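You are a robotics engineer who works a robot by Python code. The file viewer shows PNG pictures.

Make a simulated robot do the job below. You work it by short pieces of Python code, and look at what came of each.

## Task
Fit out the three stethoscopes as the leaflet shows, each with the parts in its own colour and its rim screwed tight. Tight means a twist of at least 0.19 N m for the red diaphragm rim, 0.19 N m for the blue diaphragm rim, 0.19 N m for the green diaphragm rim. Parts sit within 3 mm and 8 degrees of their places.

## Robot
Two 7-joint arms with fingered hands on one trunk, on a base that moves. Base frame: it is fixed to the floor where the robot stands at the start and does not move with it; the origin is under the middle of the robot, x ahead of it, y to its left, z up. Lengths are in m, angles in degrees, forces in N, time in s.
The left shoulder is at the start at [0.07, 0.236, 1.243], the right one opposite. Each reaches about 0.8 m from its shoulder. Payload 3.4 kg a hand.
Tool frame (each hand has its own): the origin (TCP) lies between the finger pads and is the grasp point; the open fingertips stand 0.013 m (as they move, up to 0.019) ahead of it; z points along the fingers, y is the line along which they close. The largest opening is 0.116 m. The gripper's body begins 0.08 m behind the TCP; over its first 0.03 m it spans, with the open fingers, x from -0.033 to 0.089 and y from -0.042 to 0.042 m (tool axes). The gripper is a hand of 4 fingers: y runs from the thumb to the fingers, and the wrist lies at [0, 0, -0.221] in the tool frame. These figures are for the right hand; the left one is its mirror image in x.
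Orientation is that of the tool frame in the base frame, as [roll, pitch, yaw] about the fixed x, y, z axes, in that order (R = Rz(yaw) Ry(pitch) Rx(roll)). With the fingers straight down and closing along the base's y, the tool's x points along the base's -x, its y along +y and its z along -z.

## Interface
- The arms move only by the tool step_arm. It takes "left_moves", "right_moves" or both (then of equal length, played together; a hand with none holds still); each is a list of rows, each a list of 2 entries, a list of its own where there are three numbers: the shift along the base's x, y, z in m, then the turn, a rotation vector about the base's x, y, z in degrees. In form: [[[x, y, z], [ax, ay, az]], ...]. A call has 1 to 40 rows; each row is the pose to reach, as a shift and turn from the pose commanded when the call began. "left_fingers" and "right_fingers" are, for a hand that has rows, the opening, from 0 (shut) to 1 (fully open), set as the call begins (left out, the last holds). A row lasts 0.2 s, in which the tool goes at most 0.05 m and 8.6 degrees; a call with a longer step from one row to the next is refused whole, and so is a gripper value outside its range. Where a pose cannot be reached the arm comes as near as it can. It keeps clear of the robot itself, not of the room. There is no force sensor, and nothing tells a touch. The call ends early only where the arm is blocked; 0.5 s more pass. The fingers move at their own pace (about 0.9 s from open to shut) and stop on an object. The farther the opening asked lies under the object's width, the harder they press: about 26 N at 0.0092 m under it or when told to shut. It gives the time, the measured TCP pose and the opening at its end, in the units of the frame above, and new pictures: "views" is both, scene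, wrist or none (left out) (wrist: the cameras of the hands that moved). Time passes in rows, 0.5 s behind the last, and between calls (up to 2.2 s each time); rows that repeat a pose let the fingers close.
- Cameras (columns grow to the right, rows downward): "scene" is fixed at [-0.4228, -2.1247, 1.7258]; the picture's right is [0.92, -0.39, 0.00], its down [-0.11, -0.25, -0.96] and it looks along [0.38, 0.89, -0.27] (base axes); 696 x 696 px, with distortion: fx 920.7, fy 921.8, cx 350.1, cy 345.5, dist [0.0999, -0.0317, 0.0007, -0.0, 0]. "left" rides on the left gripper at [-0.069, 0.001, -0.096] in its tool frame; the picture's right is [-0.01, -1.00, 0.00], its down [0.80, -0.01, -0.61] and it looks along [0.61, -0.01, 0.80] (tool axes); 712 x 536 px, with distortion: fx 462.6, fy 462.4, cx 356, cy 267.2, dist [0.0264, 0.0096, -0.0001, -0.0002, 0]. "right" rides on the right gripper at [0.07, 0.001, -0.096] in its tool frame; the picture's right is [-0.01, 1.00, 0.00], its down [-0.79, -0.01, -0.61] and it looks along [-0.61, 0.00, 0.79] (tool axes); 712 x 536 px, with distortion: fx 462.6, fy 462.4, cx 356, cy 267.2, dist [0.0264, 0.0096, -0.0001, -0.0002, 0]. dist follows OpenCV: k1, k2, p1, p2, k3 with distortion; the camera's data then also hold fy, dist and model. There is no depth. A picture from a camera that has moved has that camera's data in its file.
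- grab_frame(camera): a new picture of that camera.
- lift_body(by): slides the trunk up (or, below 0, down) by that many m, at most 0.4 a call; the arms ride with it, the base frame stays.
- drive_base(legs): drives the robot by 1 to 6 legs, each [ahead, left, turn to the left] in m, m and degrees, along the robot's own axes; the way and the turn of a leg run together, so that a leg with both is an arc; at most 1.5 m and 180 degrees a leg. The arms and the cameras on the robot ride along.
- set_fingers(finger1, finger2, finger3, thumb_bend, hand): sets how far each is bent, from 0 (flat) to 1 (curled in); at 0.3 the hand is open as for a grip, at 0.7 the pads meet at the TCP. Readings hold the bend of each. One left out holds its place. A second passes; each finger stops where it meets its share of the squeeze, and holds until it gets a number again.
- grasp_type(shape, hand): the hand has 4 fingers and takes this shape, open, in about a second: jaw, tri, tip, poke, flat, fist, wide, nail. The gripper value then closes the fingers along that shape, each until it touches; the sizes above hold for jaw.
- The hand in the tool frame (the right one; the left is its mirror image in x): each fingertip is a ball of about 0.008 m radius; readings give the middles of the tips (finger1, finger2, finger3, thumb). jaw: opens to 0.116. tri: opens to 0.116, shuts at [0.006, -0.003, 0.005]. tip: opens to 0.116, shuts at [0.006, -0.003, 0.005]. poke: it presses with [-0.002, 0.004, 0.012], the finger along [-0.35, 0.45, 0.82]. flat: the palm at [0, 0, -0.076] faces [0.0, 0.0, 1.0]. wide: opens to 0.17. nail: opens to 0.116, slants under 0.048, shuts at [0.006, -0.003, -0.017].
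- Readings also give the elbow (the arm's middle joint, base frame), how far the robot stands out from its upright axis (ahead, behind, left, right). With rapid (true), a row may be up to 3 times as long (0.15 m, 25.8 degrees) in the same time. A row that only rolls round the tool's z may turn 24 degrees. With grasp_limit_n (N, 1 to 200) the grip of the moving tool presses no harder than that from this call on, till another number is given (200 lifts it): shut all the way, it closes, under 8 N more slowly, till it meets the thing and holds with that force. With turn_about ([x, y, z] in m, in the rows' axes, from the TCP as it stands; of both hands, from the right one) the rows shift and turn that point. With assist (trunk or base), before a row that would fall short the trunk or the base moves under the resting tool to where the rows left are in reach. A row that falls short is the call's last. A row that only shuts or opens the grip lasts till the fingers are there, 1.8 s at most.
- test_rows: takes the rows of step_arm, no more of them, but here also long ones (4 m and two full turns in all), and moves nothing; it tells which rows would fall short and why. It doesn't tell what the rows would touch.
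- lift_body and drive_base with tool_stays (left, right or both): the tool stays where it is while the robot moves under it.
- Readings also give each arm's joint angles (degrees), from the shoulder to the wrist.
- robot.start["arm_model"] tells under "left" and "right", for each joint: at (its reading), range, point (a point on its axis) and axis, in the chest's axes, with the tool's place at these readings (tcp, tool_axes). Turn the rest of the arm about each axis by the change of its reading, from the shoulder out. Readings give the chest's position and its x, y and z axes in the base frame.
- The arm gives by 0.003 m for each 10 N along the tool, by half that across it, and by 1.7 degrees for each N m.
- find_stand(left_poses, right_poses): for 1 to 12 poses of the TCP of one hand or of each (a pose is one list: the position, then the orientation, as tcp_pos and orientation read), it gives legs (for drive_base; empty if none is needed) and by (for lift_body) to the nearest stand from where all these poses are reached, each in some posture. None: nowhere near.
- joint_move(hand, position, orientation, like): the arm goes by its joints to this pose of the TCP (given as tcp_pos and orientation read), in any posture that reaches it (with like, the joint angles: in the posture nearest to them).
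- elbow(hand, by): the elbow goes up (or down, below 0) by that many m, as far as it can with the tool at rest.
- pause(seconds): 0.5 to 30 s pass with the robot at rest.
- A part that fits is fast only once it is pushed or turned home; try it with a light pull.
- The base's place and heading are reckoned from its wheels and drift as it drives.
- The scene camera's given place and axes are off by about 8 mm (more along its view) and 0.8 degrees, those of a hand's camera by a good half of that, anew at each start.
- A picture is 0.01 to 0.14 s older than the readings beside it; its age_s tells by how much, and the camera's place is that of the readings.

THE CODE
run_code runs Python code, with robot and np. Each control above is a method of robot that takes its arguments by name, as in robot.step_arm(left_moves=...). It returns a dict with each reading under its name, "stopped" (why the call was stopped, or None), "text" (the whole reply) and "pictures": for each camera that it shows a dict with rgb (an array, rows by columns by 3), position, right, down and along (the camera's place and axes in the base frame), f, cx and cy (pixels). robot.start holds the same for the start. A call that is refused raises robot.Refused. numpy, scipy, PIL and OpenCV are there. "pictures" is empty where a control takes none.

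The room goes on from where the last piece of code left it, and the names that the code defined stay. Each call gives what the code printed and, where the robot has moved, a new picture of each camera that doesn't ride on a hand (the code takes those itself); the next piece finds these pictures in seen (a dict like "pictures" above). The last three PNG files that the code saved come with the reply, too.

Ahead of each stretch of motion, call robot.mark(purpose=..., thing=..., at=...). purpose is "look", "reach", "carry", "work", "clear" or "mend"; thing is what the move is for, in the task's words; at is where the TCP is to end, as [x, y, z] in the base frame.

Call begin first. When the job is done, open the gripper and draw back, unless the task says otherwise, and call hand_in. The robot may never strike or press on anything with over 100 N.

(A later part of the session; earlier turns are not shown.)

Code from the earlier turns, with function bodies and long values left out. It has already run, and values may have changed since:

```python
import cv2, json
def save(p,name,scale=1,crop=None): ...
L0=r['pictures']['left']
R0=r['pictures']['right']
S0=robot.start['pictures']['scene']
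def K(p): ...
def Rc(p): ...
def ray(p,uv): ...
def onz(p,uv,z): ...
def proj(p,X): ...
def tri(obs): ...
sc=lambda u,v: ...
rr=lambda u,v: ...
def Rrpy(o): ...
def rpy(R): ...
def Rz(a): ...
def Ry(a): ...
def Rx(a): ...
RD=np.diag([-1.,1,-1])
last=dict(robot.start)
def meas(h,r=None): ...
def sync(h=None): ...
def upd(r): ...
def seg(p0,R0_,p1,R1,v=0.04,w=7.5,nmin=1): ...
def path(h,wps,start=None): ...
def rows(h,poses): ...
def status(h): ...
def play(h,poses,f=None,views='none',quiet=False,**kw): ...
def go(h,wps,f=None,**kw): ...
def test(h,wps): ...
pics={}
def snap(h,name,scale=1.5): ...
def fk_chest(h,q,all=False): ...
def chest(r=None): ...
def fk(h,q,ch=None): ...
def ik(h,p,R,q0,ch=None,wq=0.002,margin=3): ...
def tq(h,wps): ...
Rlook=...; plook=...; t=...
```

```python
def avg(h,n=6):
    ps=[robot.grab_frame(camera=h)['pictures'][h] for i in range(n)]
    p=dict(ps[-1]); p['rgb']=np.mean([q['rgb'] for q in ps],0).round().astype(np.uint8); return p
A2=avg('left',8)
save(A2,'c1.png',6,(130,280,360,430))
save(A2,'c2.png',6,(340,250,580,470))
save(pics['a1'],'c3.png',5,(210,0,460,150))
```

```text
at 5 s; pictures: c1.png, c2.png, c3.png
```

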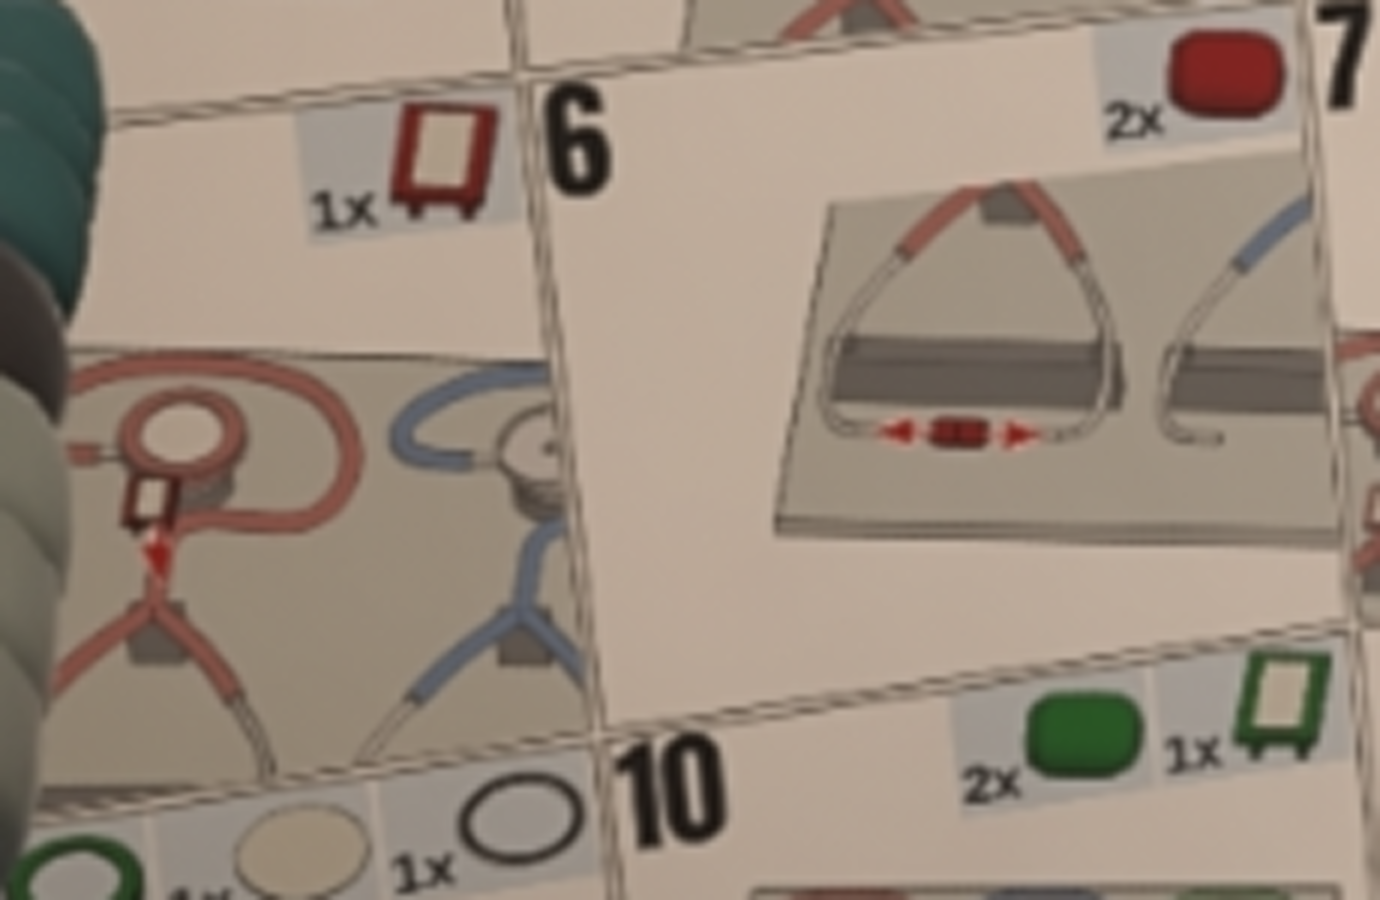

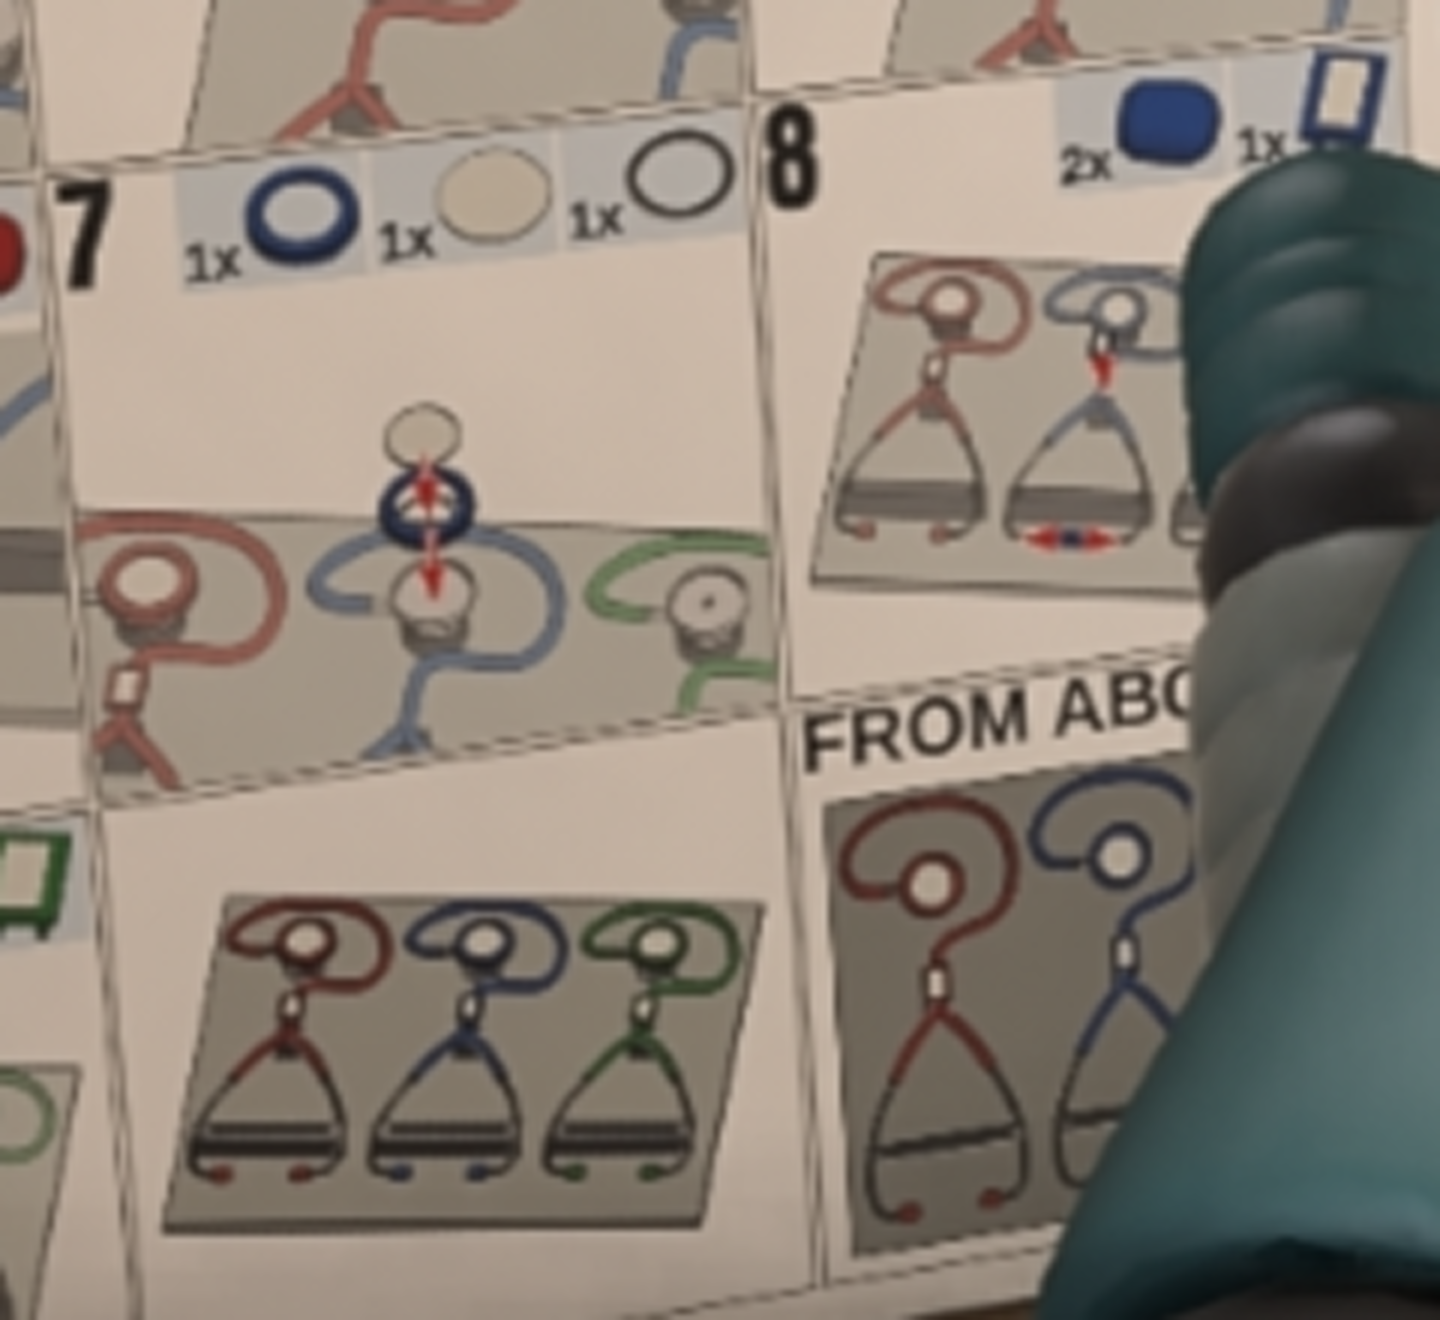

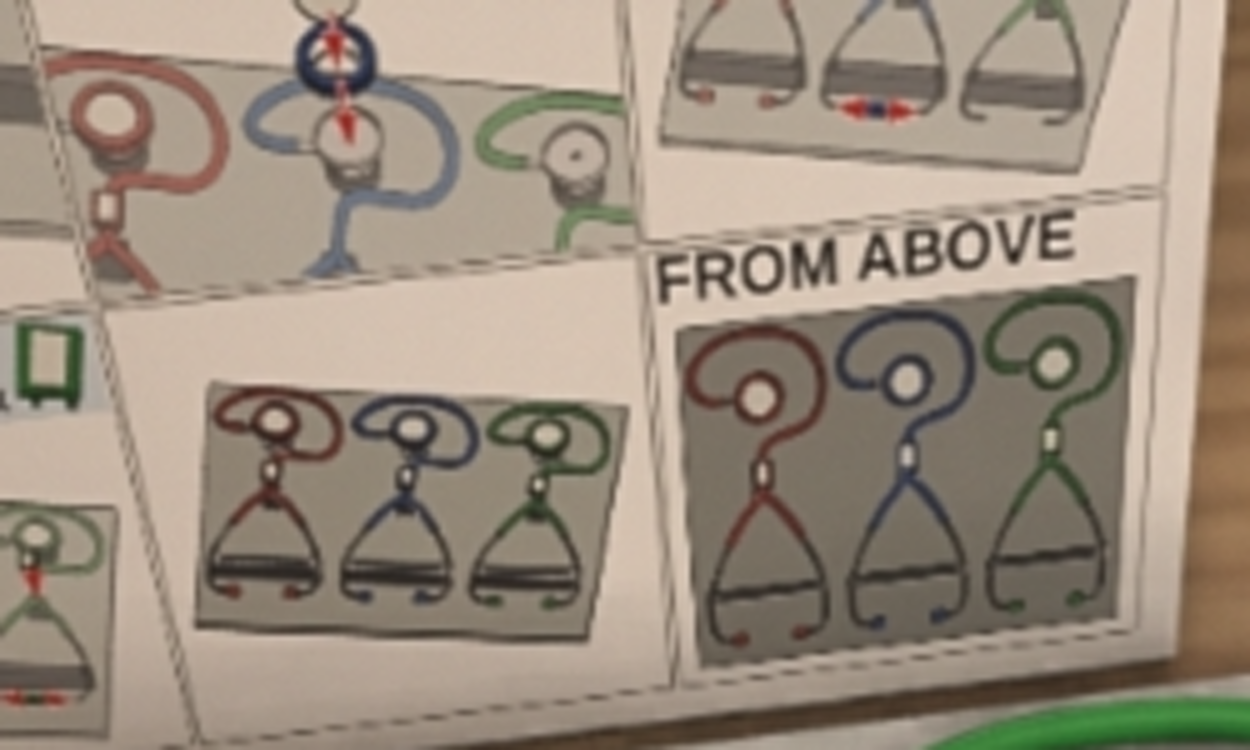

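```python
a1=pics['a1']; a2=pics['a2']
# leaflet corner + tube for scale
print('leaf cell corner',tri([(a1,(374/1.5,223/1.5)),(a2,(727/2,968/2))]))
print('leaf cell corner',tri([(a1,(521/1.5,207/1.5)),(a2,(953/2,928/2))]))
print('blue loop',tri([(a1,(425/1.5,246/1.5)),(a2,(845/2,1008/2))]))
for n,a,b in [('chestg',(665,447),(684,286)),('chestb',(555,394),(415,321)),('Yg',(541,473),(727,447)),('Yb',(432,415),(434,492)),('redrim',(913,585),(1032,203)),('bluerim',(808,530),(851,228))]:
    print(n,tri([(S0,sc(*a)),(a1,rr(*b))]))
print('redrim L-R',tri([(R0,rr(710,474)),(a1,rr(1032,203))]))
print('greenrim L-R',tri([(R0,rr(812,464)),(a1,rr(943,214))]))
for n,b in [('g1',(754,116)),('r1',(830,94)),('g2',(903,95)),('r2',(983,83)),('b1',(841,152)),('b2',(796,227)),('tr',(723,218)),('tg',(884,215)),('tb',(986,194)),('gas1',(715,322)),('gas2',(841,308)),('d1',(713,409)),('d2',(828,397)),('rr',(710,474)),('rg',(812,464))]:
    print(n,onz(R0,rr(*b),0.85))
```

```text
leaf cell corner (array([0.7752, 0.5112, 0.8282]), [array([ 0.4, -1.9]), array([-0.6,  2.6])])
leaf cell corner (array([0.7927, 0.4087, 0.8202]), [array([ 0.5, -2.1]), array([-0.3,  2.7])])
blue loop (array([0.7391, 0.4708, 0.8598]), [array([ 0.8, -3.5]), array([-0.7,  5. ])])
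chestg (array([0.7131, 0.3076, 0.8784]), [array([-4.7,  2.8]), array([  4.8, -18.3])])
chestb (array([0.691 , 0.4696, 0.881 ]), [array([-4.8,  2. ]), array([  4.5, -18.4])])
Yg (array([0.6072, 0.2946, 0.8793]), [array([-4. ,  1.4]), array([  4. , -14.5])])
Yb (array([0.5836, 0.4561, 0.8848]), [array([-3.8,  0.6]), array([  4.9, -14.4])])
redrim (array([0.7901, 0.0488, 0.8399]), [array([-3.9,  3.4]), array([  6.3, -14.5])])
bluerim (array([0.7724, 0.1791, 0.843 ]), [array([-4.2,  3.2]), array([  5. , -15.4])])
redrim L-R (array([0.784 , 0.0477, 0.8295]), [array([ 0.5, -3.5]), array([ 1.5, -3.4])])
greenrim L-R (array([0.7752, 0.1127, 0.8306]), [array([ 0.4, -2.8]), array([ 1. , -2.8])])
g1 [0.553  0.0284 0.85  ]
r1 [0.5445 0.0593 0.85  ]
g2 [0.5456 0.0906 0.85  ]
r2 [0.5417 0.1225 0.85  ]
b1 [0.5692 0.0706 0.85  ]
b2 [0.6048 0.0585 0.85  ]
tr [0.5998 0.0224 0.85  ]
tg [0.5994 0.099  0.85  ]
tb [0.59   0.1429 0.85  ]
gas1 [0.6579 0.0274 0.85  ]
gas2 [0.6501 0.092  0.85  ]
d1 [0.7171 0.0351 0.85  ]
d2 [0.7088 0.0998 0.85  ]
rr [0.7693 0.0409 0.85  ]
rg [0.7611 0.1029 0.85  ]
at 5 s; pictures: none, as the robot has not moved
```

```python
for n,b in [('chestg',(684,286)),('chestb',(415,321)),('Yg',(727,447)),('Yb',(434,492)),('earg',(738,798)),('chestr',(132,360))]:
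    print(n,onz(a1,rr(*b),0.86))
TA=8.0
tg={'rimr':((0.787,0.048,0.835),0),'rimr_up':((0.787,0.048,0.92),0),'rimg':((0.777,0.113,0.835),0),'tip':((0.555,0.03,0.835),0),'tip90':((0.61,0.06,0.835),90),'tipm90':((0.61,0.06,0.835),-90),
'chr':((0.667,0.625,0.87),0),'chr+':((0.667,0.625,0.87),90),'chr-':((0.667,0.625,0.87),-90),'chg':((0.713,0.30,0.87),0),
'eg+':((0.45,0.235,0.86),90),'eg-':((0.45,0.235,0.86),-90),'egup':((0.45,0.27,0.93),-90),'eb+':((0.425,0.43,0.86),90),'eb-':((0.425,0.43,0.86),-90),'er+':((0.40,0.63,0.86),90),'er-':((0.40,0.63,0.86),-90)}
q0=robot.start['left_joint angles']
for bx,by,th,dz in [(0.13,0.07,-20,-0.03),(0.19,0.02,0,-0.03)]:
    ch=(np.array([bx,by,1.2435+dz]),Rz(th)); print('stand',bx,by,th,dz,'shoulder',fk('left',q0,ch)[2][1])
    for n,(p,y) in tg.items():
        q,e=ik('left',np.array(p),Rz(TA+y)@RD,[80,50,-90,80,-80,90,-20-y],ch)
        print('  ',n,round(e,1),np.round(q),np.round(fk('left',q,ch)[2][3],2))
r=robot.find_stand(left_poses=[list(p)+list(rpy(Rz(TA+y)@RD)) for n,(p,y) in tg.items() if n in('rimr','rimr_up','tip','chr','chg','eg+','eg-','er+','er-')]);print(r['text'])
```

```text
chestg [0.7043 0.3086 0.86  ]
chestb [0.6831 0.4764 0.86  ]
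Yg [0.5996 0.2933 0.86  ]
Yb [0.5769 0.4627 0.86  ]
earg [0.421  0.3092 0.86  ]
chestr [0.6601 0.6416 0.86  ]
stand 0.13 0.07 -20 -0.03 shoulder [0.2729 0.2682 1.214 ]
   rimr 0.8 [ 74.   3. -87.  11. -95.  74. -53.] [0.52 0.16 1.14]
   rimr_up 0.0 [ 83.  17. -93.  38. -90.  82. -41.] [0.54 0.23 1.18]
   rimg 0.0 [ 75.  28. -95.  48. -92.  73. -41.] [0.54 0.28 1.15]
   tip 0.0 [  82.   34. -109.  104. -103.   69.   11.] [0.54 0.31 1.17]
   tip90 0.0 [  70.   41.  -93.   97. -107.   76.   87.] [0.53 0.34 1.14]
   tipm90 0.0 [ 102.   29. -135.   97.   98.  -51.   89.] [0.55 0.29 1.25]
   chr 0.0 [  69.   86.  -97.   51.  -73.   68. -100.] [0.41 0.51 1.19]
   chr+ 0.0 [ 71.  86. -98.  51. -73.  68. -11.] [0.41 0.51 1.2 ]
   chr- 0.0 [  93.   86. -123.   51.  -69.   67.  169.] [0.41 0.51 1.2 ]
   chg 0.0 [ 76.  69. -94.  87. -94.  73. -43.] [0.47 0.46 1.18]
   eg+ 16.7 [ 108.   81. -144.  141. -113.   67.   91.] [0.42 0.5  1.21]
   eg- 16.7 [-45. 144.  -0. 141.  74. -27. 110.] [0.49 0.36 1.35]
   egup 63.2 [-17. 144. -37. 141. -10.  15. 169.] [0.41 0.4  1.41]
   eb+ 0.0 [  61.  130. -107.  139. -109.   50.   40.] [0.22 0.53 1.28]
   eb- 0.0 [-22. 139. -59. 139.   4.  -4. 138.] [0.42 0.43 1.39]
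   er+ 0.0 [  49.  131. -108.  103.  -65.   38.  -17.] [0.23 0.52 1.31]
   er- 0.0 [  46.  130. -107.  103.  -62.   37.  162.] [0.24 0.52 1.32]
stand 0.19 0.02 0 -0.03 shoulder [0.2565 0.2551 1.214 ]
   rimr 7.0 [  72.  -15.  -83.   11. -105.   74.  -55.] [0.5  0.16 1.14]
   rimr_up 0.0 [ 83.  -7. -95.  27. -89.  82. -48.] [0.52 0.19 1.18]
   rimg 0.0 [ 74.   6. -94.  40. -96.  75. -47.] [0.52 0.26 1.14]
   tip 0.0 [  76.   19. -104.  103. -108.   75.    5.] [0.51 0.32 1.14]
   tip90 0.0 [  72.   23.  -98.   95. -108.   77.   83.] [0.51 0.34 1.13]
   tipm90 0.0 [ 105.    7. -137.   95.  106.  -45.   83.] [0.53 0.27 1.26]
   chr 0.0 [  73.   60.  -90.   36.  -83.   75. -106.] [0.41 0.48 1.17]
   chr+ 0.0 [ 75.  60. -93.  36. -81.  74. -17.] [0.41 0.48 1.17]
   chr- 0.0 [ 75.  60. -95.  36. -80.  74. 163.] [0.41 0.48 1.17]
   chg 0.0 [ 78.  48. -95.  82. -96.  75. -48.] [0.45 0.44 1.17]
   eg+ 8.7 [ 109.   61. -144.  141. -112.   60.   90.] [0.41 0.48 1.24]
   eg- 8.7 [-53. 144.  16. 141.  72. -37. 101.] [0.45 0.41 1.33]
   egup 65.7 [-21. 144. -23. 141. -19.  16. 169.] [0.36 0.42 1.41]
   eb+ 0.0 [  72.  113. -106.  135. -109.   62.   33.] [0.17 0.52 1.23]
   eb- 8.9 [-32. 144. -39. 133. -32.   3. 169.] [0.39 0.43 1.38]
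   er+ 0.0 [  70.  116. -103.   98.  -85.   58.  -12.] [0.17 0.51 1.24]
   er- 0.0 [ 62. 115. -99.  98. -82.  55. 167.] [0.18 0.51 1.25]
legs: [[0.225, 0.3, 0.0], [0.0, 0.0, -60.0]]
by: 0.1
at 5 s; pictures: scene
```

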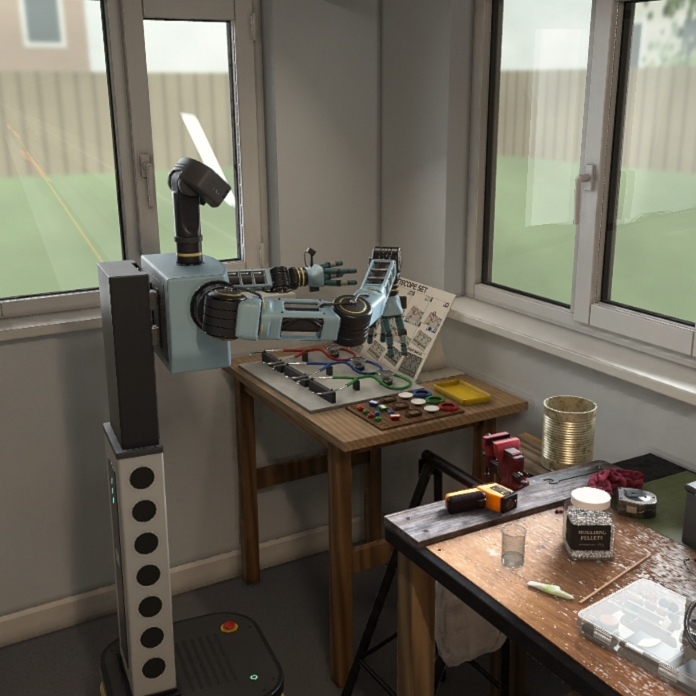

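```python
print(onz(S0,(385,520),0.9),onz(S0,(505,450),0.98),onz(S0,(430,455),0.75))
Rb=Rz(28)@Ry(-30)@RD; pb=(0.49,0.23,1.07)
t=tq('left',[(pb,Rb)]);print(t)
if t.startswith('every'):
    ps=path('left',[(pb,Rb)]); print(len(ps))
    robot.mark(purpose='reach',thing='gasket for the red stethoscope',at=list(pb))
    play('left',ps[:5]); snap('left','a3')
    play('left',ps[5:]); snap('left','a4')
```

```text
[ 0.2901 -0.6221  0.9   ] [ 0.5946 -0.57    0.98  ] [ 0.6995 -0.0426  0.75  ]
every row is in reach
10
left t=6.8 pos [0.5782 0.3769 1.1058] rpy [-171.4, 60.2, -160.0] err mm [-1.8 -3.1  0.8] deg [-0.02  0.02  0.02] w 0.1157 q [14.9, 67.5, -11.4, 121.3, -150.7, 61.4, -34.9] elb [0.1235, 0.487, 1.1439] stopped None
left t=8.5 pos [0.4882 0.2289 1.0711] rpy [-179.9, 30.3, -152.1] err mm [-1.8 -1.1  1.1] deg [ 0.06 -0.31 -0.15] w 0.1157 q [51.9, 44.4, -44.7, 124.2, -138.4, 115.0, -11.8] elb [0.2477, 0.412, 1.1294] stopped None
at 8 s; pictures: scene, a3.png, a4.png
```

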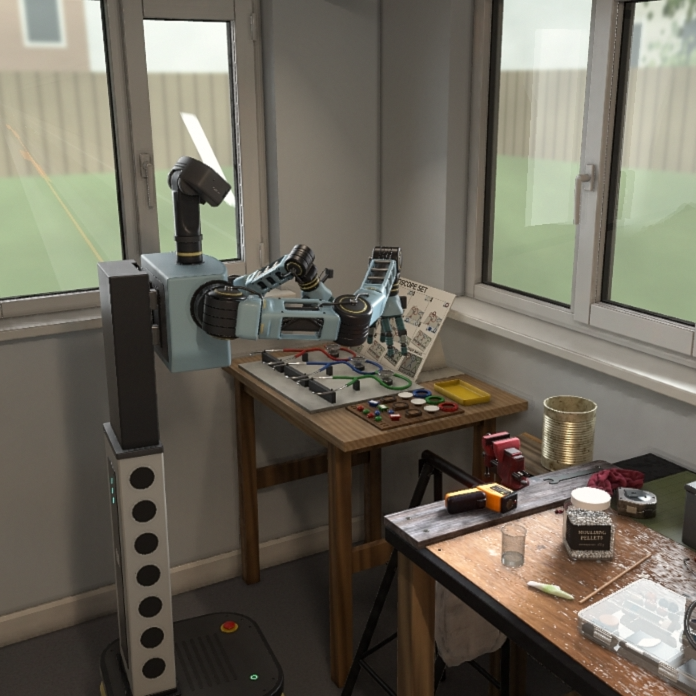

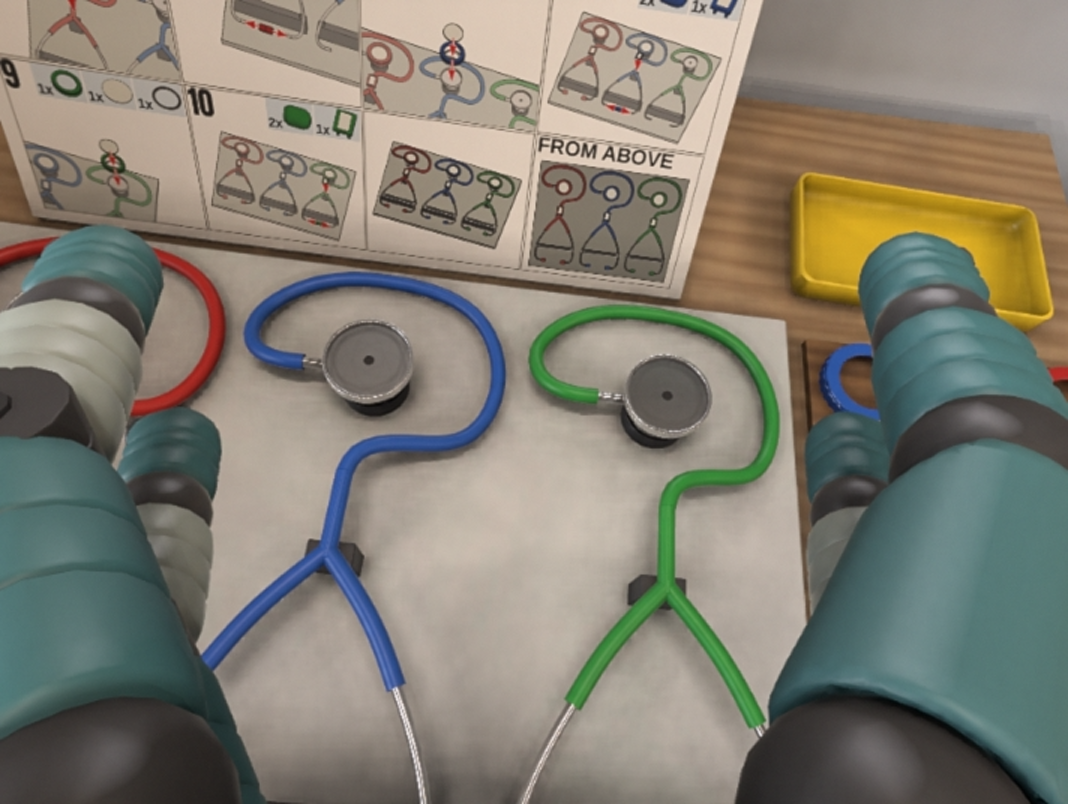

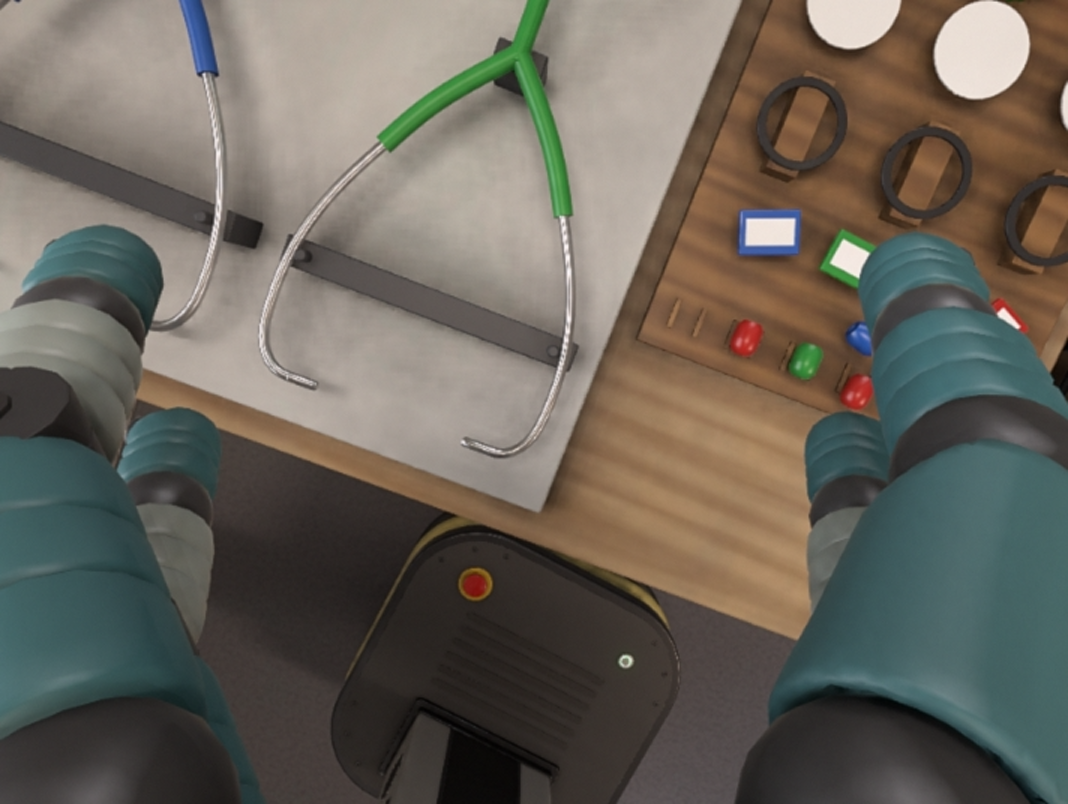

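```python
robot.mark(purpose='reach',thing='gasket for the red stethoscope',at=[0.68,0.115,1.07])
r=upd(robot.drive_base(legs=[[0.130,0.087,-20]])); print(r['text']); sync()
p=avg('left',4); p['tcp']=meas('left'); pics['b0']=p; save(p,'b0.png',2)
```

```text
time_s: 10.4
left_tcp_pos: [0.6817, 0.1039, 1.0695]
left_orientation: [-180.0, 30.1, -172.8]
left_gripper_width: 0.1157
left_shape: jaw
left_bend: [0.3, 0.3, 0.3, 0.3]
left_fingertips: [[-0.0185, 0.0663, 0.0047], [0.0195, 0.0657, 0.0046], [0.0194, -0.0662, 0.0053], [-0.0194, -0.0659, 0.0055]]
left_joint angles: [51.9, 44.2, -44.7, 124.0, -138.3, 115.0, -11.8]
left_elbow: [0.5207, 0.3584, 1.128]
right_tcp_pos: [0.6192, -0.1911, 1.0743]
right_orientation: [-179.9, -0.2, 159.3]
right_gripper_width: 0.1162
right_shape: jaw
right_bend: [0.3, 0.3, 0.3, 0.3]
right_fingertips: [[0.0197, 0.066, 0.0048], [-0.0192, 0.0659, 0.0053], [-0.0189, -0.0661, 0.0048], [0.019, -0.0663, 0.0049]]
right_joint angles: [81.3, 16.8, -66.9, 74.7, -104.0, 107.3, 144.1]
right_elbow: [0.357, -0.3272, 1.2144]
trunk travel left (down, up): [-0.75, 0.19]
robot x, y, heading: [0.1408, 0.063, -20.7]
stands out: [0.587, 0.263, 0.488, 0.364]
chest position: [0.1467, 0.0623, 1.2426]
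chest axes: [[0.9352, -0.354, -0.0045], [0.354, 0.9353, -0.0009], [0.0045, -0.0007, 1.0]]
at 10 s; pictures: scene, b0.png
```

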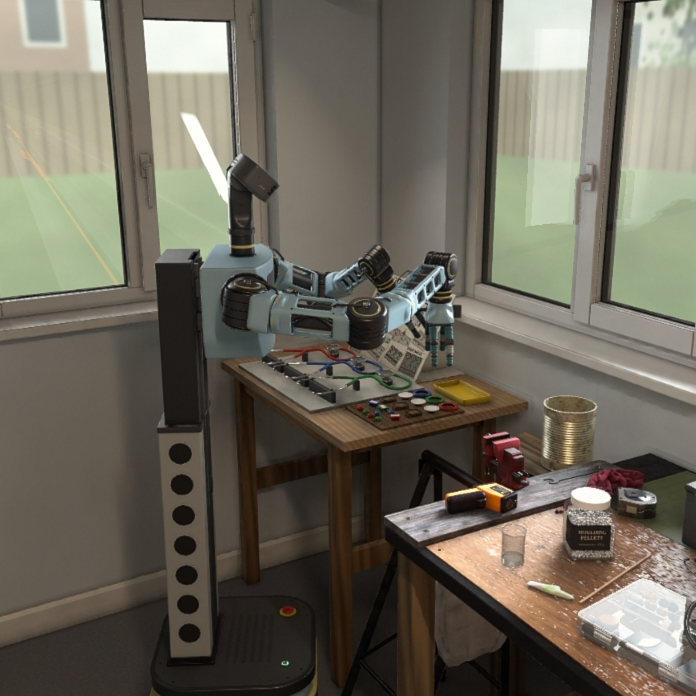

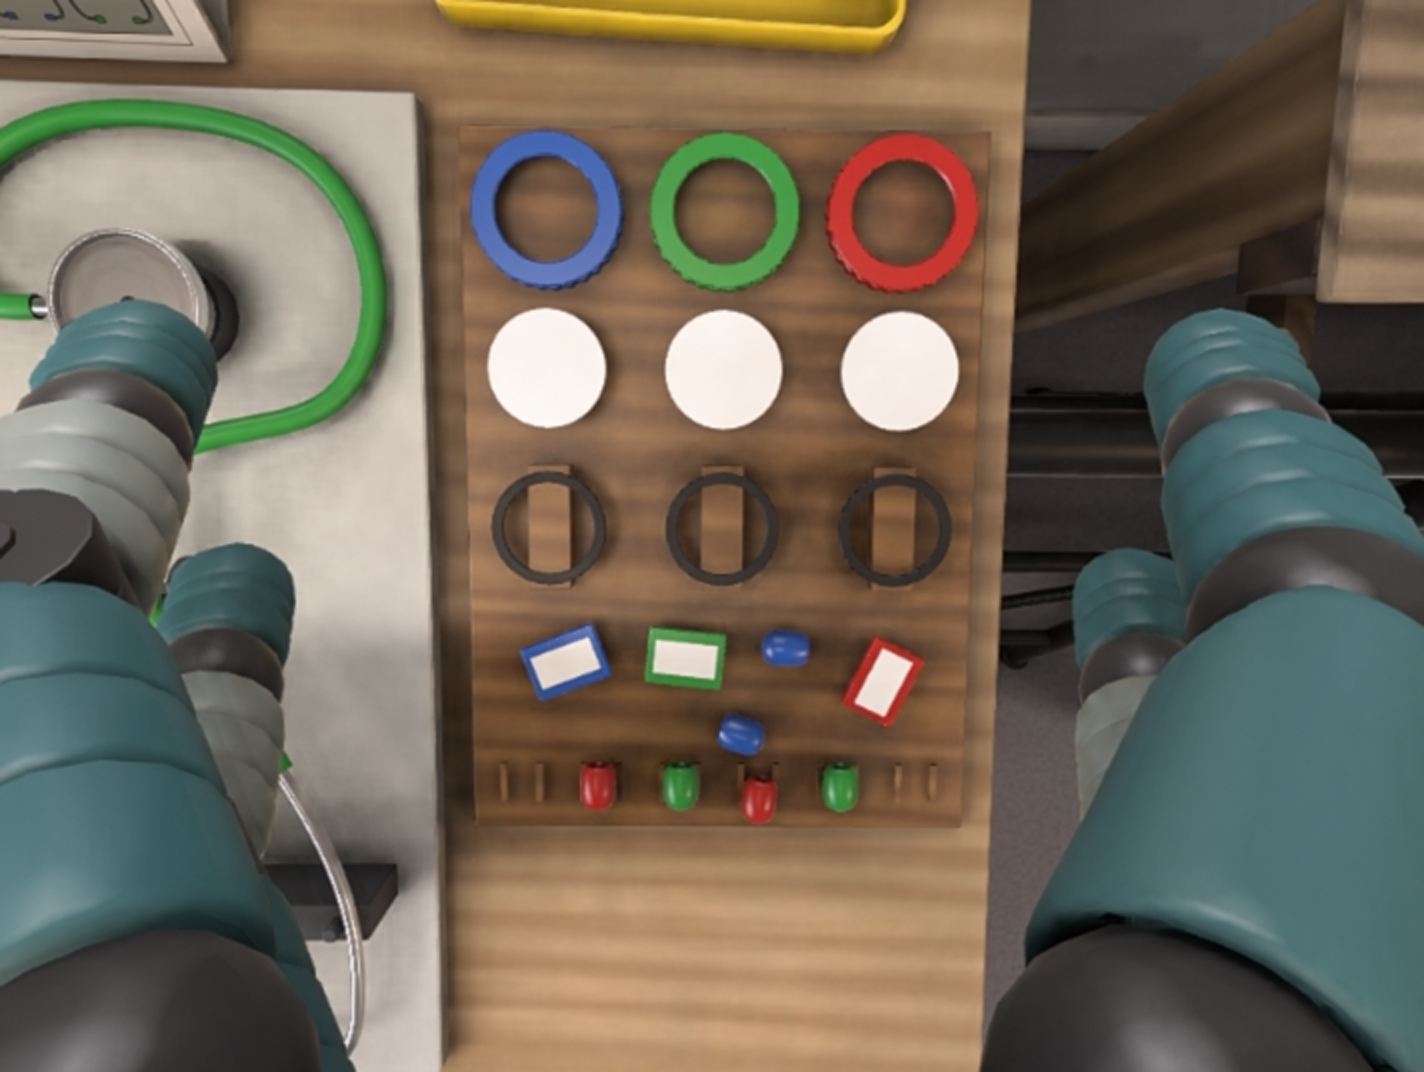

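```python
b0=pics['b0']
save(b0,'c1.png',6,(235,295,495,425))
save(b0,'c2.png',5,(225,55,505,305))
im=np.hstack([cv2.resize(pics['a3']['rgb'][220:310,390:490],None,fx=7,fy=7,interpolation=cv2.INTER_CUBIC),cv2.resize(b0['rgb'][105:195,15:125],None,fx=7,fy=7,interpolation=cv2.INTER_CUBIC)])
save(im,'c3.png')
```

```text
at 10 s; pictures: c1.png, c2.png, c3.png
```

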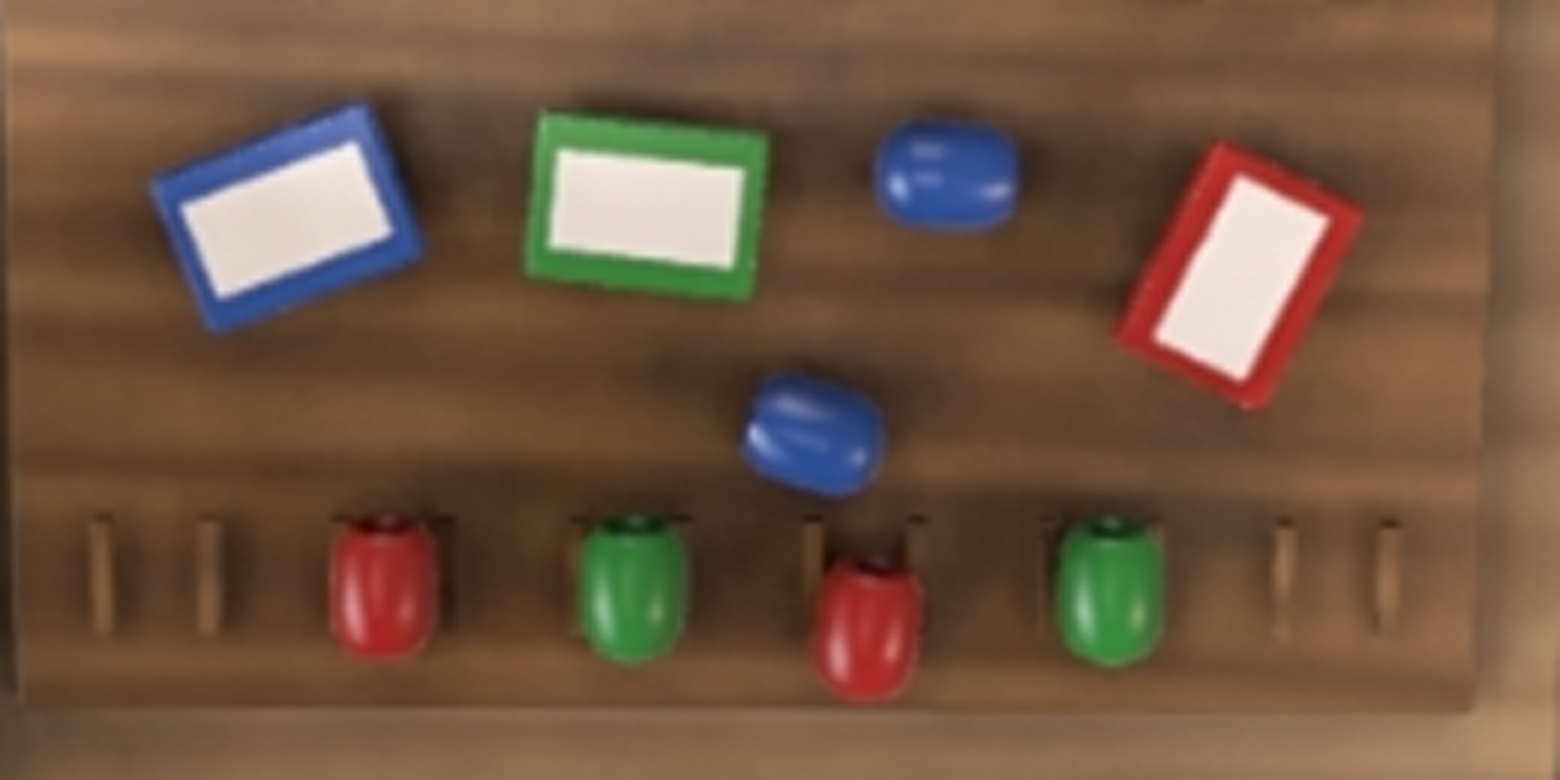

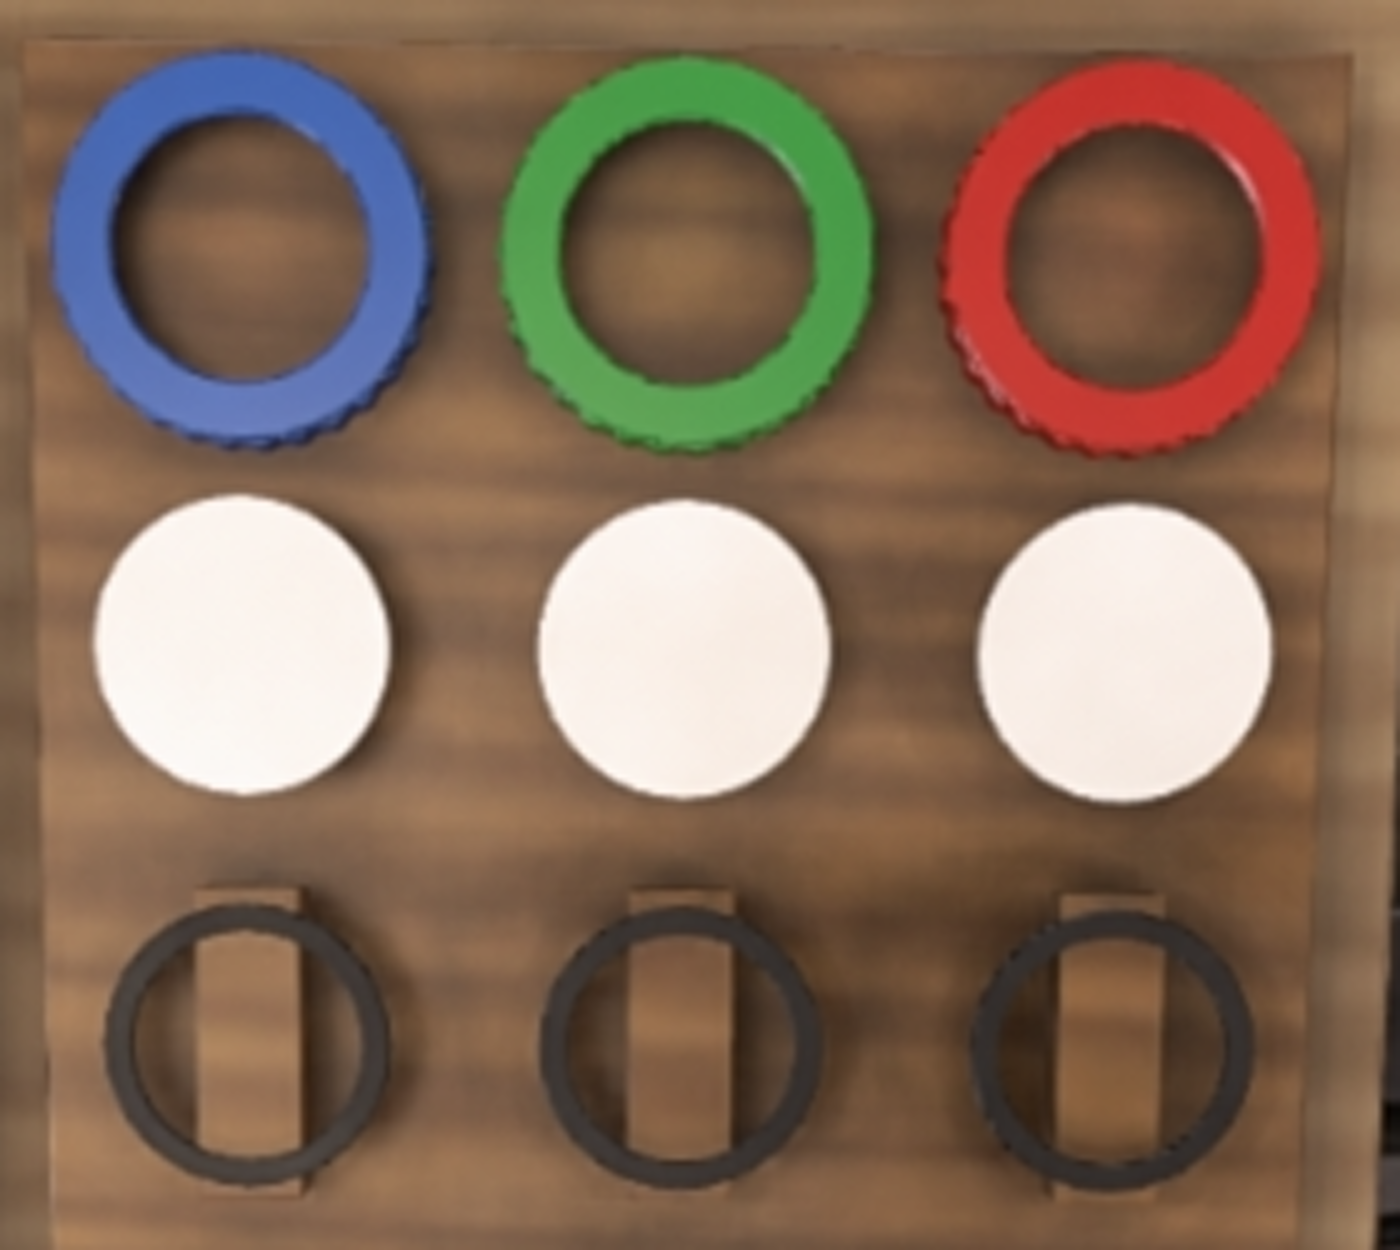

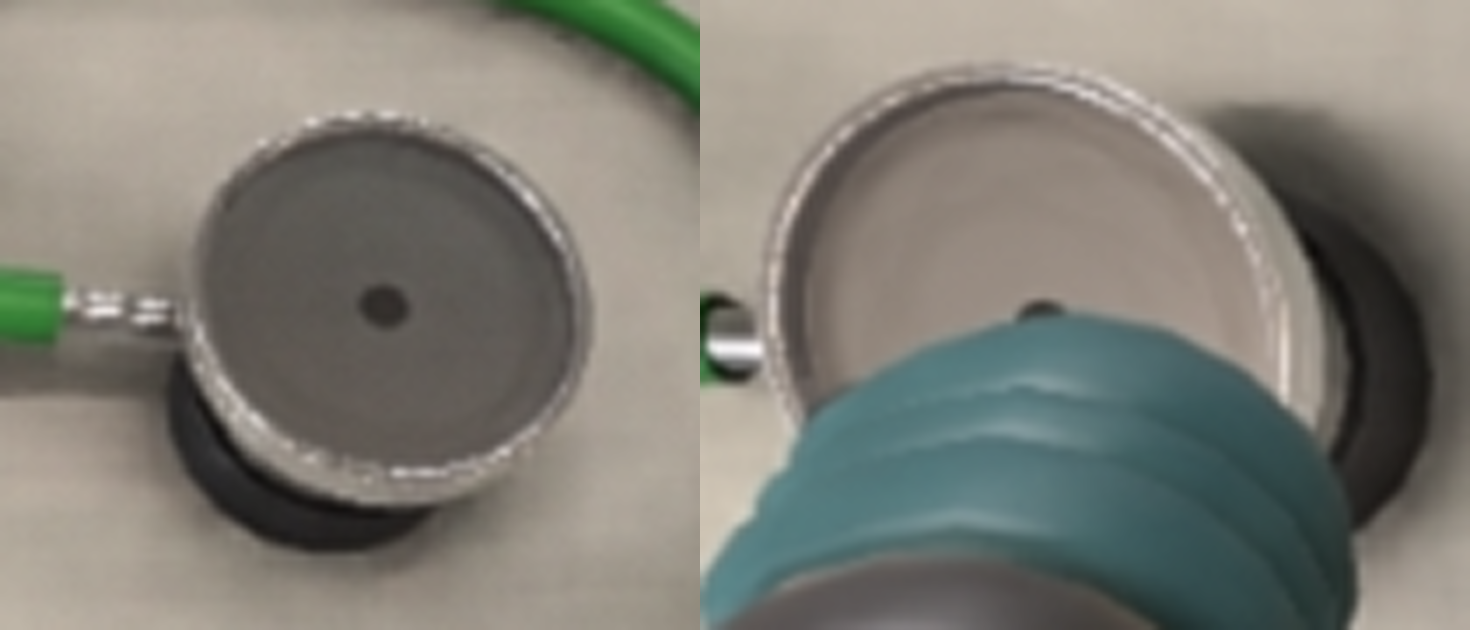

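```python
def sn(name,n=4,scale=2,h='left'):
    p=avg(h,n); p['tcp']=meas(h); p['tips']=np.array(last[h+'_fingertips']); p['hand']=h; pics[name]=p
    if scale: save(p,name+'.png',scale)
    return p
g=onz(b0,(894/2,529/2),0.835); print(g, onz(b0,(549/2,527/2),0.835))
TA=7.2
robot.mark(purpose='reach',thing='gasket for the red stethoscope',at=[g[0],g[1],0.845])
w=[((0.69,0.075,0.965),Rz(TA)@Ry(-12)@RD)]
print(tq('left',w))
go('left',w); sn('b1')
```

```text
[0.6589 0.0288 0.835 ] [0.6421 0.1605 0.835 ]
every row is in reach
left t=11.7 pos [0.6868 0.0757 0.967 ] rpy [-179.8, 12.1, -172.8] err mm [-3.2  0.7  2. ] deg [-0.18 -0.12 -0.04] w 0.1157 q [53.9, 42.2, -56.5, 105.0, -125.9, 100.5, -12.2] elb [0.5243, 0.3485, 1.128] stopped None
at 12 s; pictures: scene, b1.png
```

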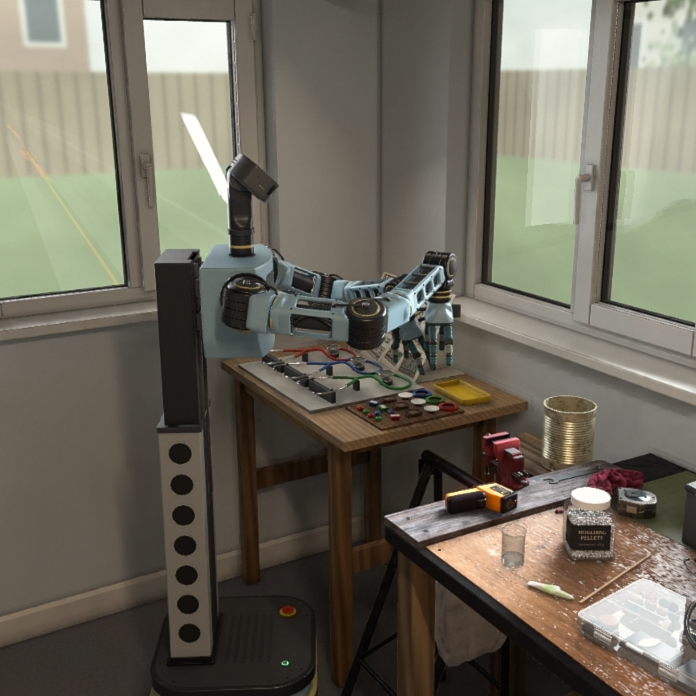

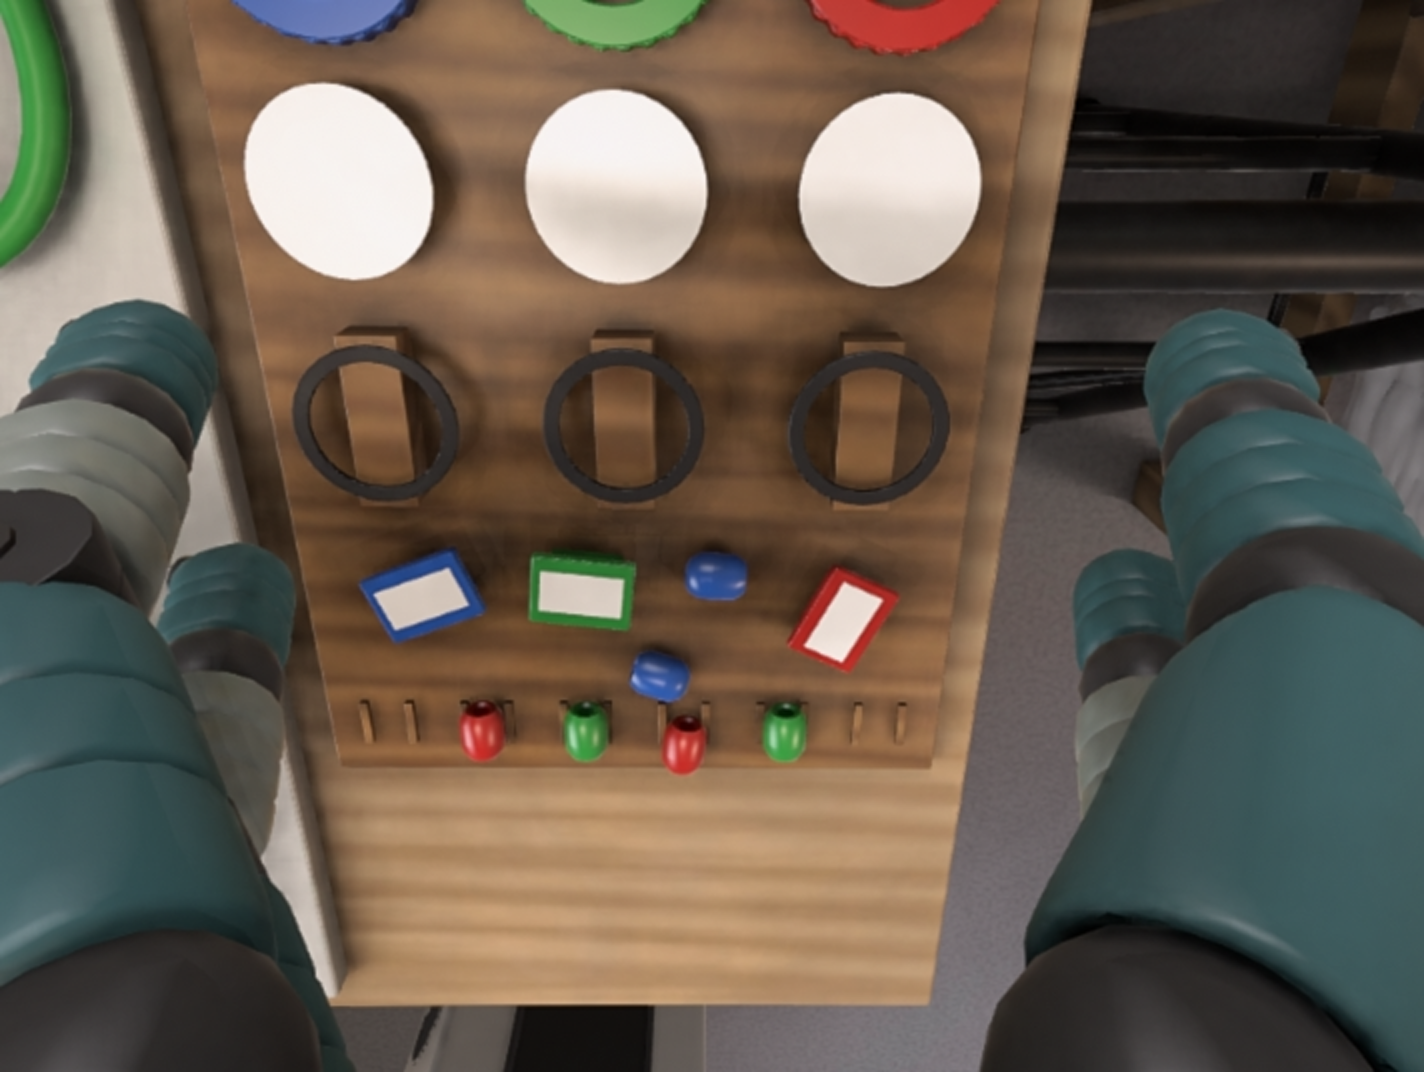

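```python
r=robot.grab_frame(camera='left'); print(r.keys()); p=r['pictures']['left']
print(p['position'],pics['b1']['position'],p['along'],pics['b1']['along'])
def mount(p,tcp):
    P,R=tcp; return R.T@(p['position']-P),R.T@Rc(p)
for n,p,t in [('L0',L0,meas('left',robot.start))]+[(k,pics[k],pics[k]['tcp']) for k in ['a1','a2','a3','a4','b0','b1']]:
    t_,R_=mount(p,t); print(n,t_,R_.T.ravel())
print([m for m in dir(robot) if not m.startswith('_')])
```

```text
dict_keys(['stopped', 'text', 'taken', 'pictures'])
[0.733  0.0827 1.0765] [0.733  0.0827 1.0765] [-0.423  -0.0613 -0.904 ] [-0.423  -0.0613 -0.904 ]
L0 [-0.0676  0.0003 -0.0961] [-0.01   -1.      0.0024  0.7957 -0.0095 -0.6056  0.6056 -0.0042  0.7957]
a1 [-0.0685  0.     -0.0994] [-0.0081 -1.      0.0007  0.7954 -0.0069 -0.606   0.6059 -0.0044  0.7956]
a2 [-0.0697 -0.0003 -0.0963] [-0.0076 -0.9999 -0.0004  0.7944 -0.0058 -0.6073  0.6074 -0.005   0.7944]
a3 [-0.0694  0.0016 -0.0959] [-0.0094 -1.     -0.0007  0.7956 -0.007  -0.6058  0.6057 -0.0062  0.7957]
a4 [-0.0689  0.0003 -0.0973] [-0.0081 -1.      0.0005  0.795  -0.0068 -0.6066  0.6065 -0.0046  0.795 ]
b0 [-0.0686  0.0003 -0.098 ] [-0.0084 -1.     -0.0002  0.7952 -0.0065 -0.6064  0.6063 -0.0053  0.7952]
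b1 [-0.0686  0.0008 -0.0973] [-0.0097 -0.9999  0.001   0.7943 -0.0083 -0.6074  0.6073 -0.005   0.7944]
['Refused', 'start']
at 12 s; pictures: none, as the robot has not moved
```

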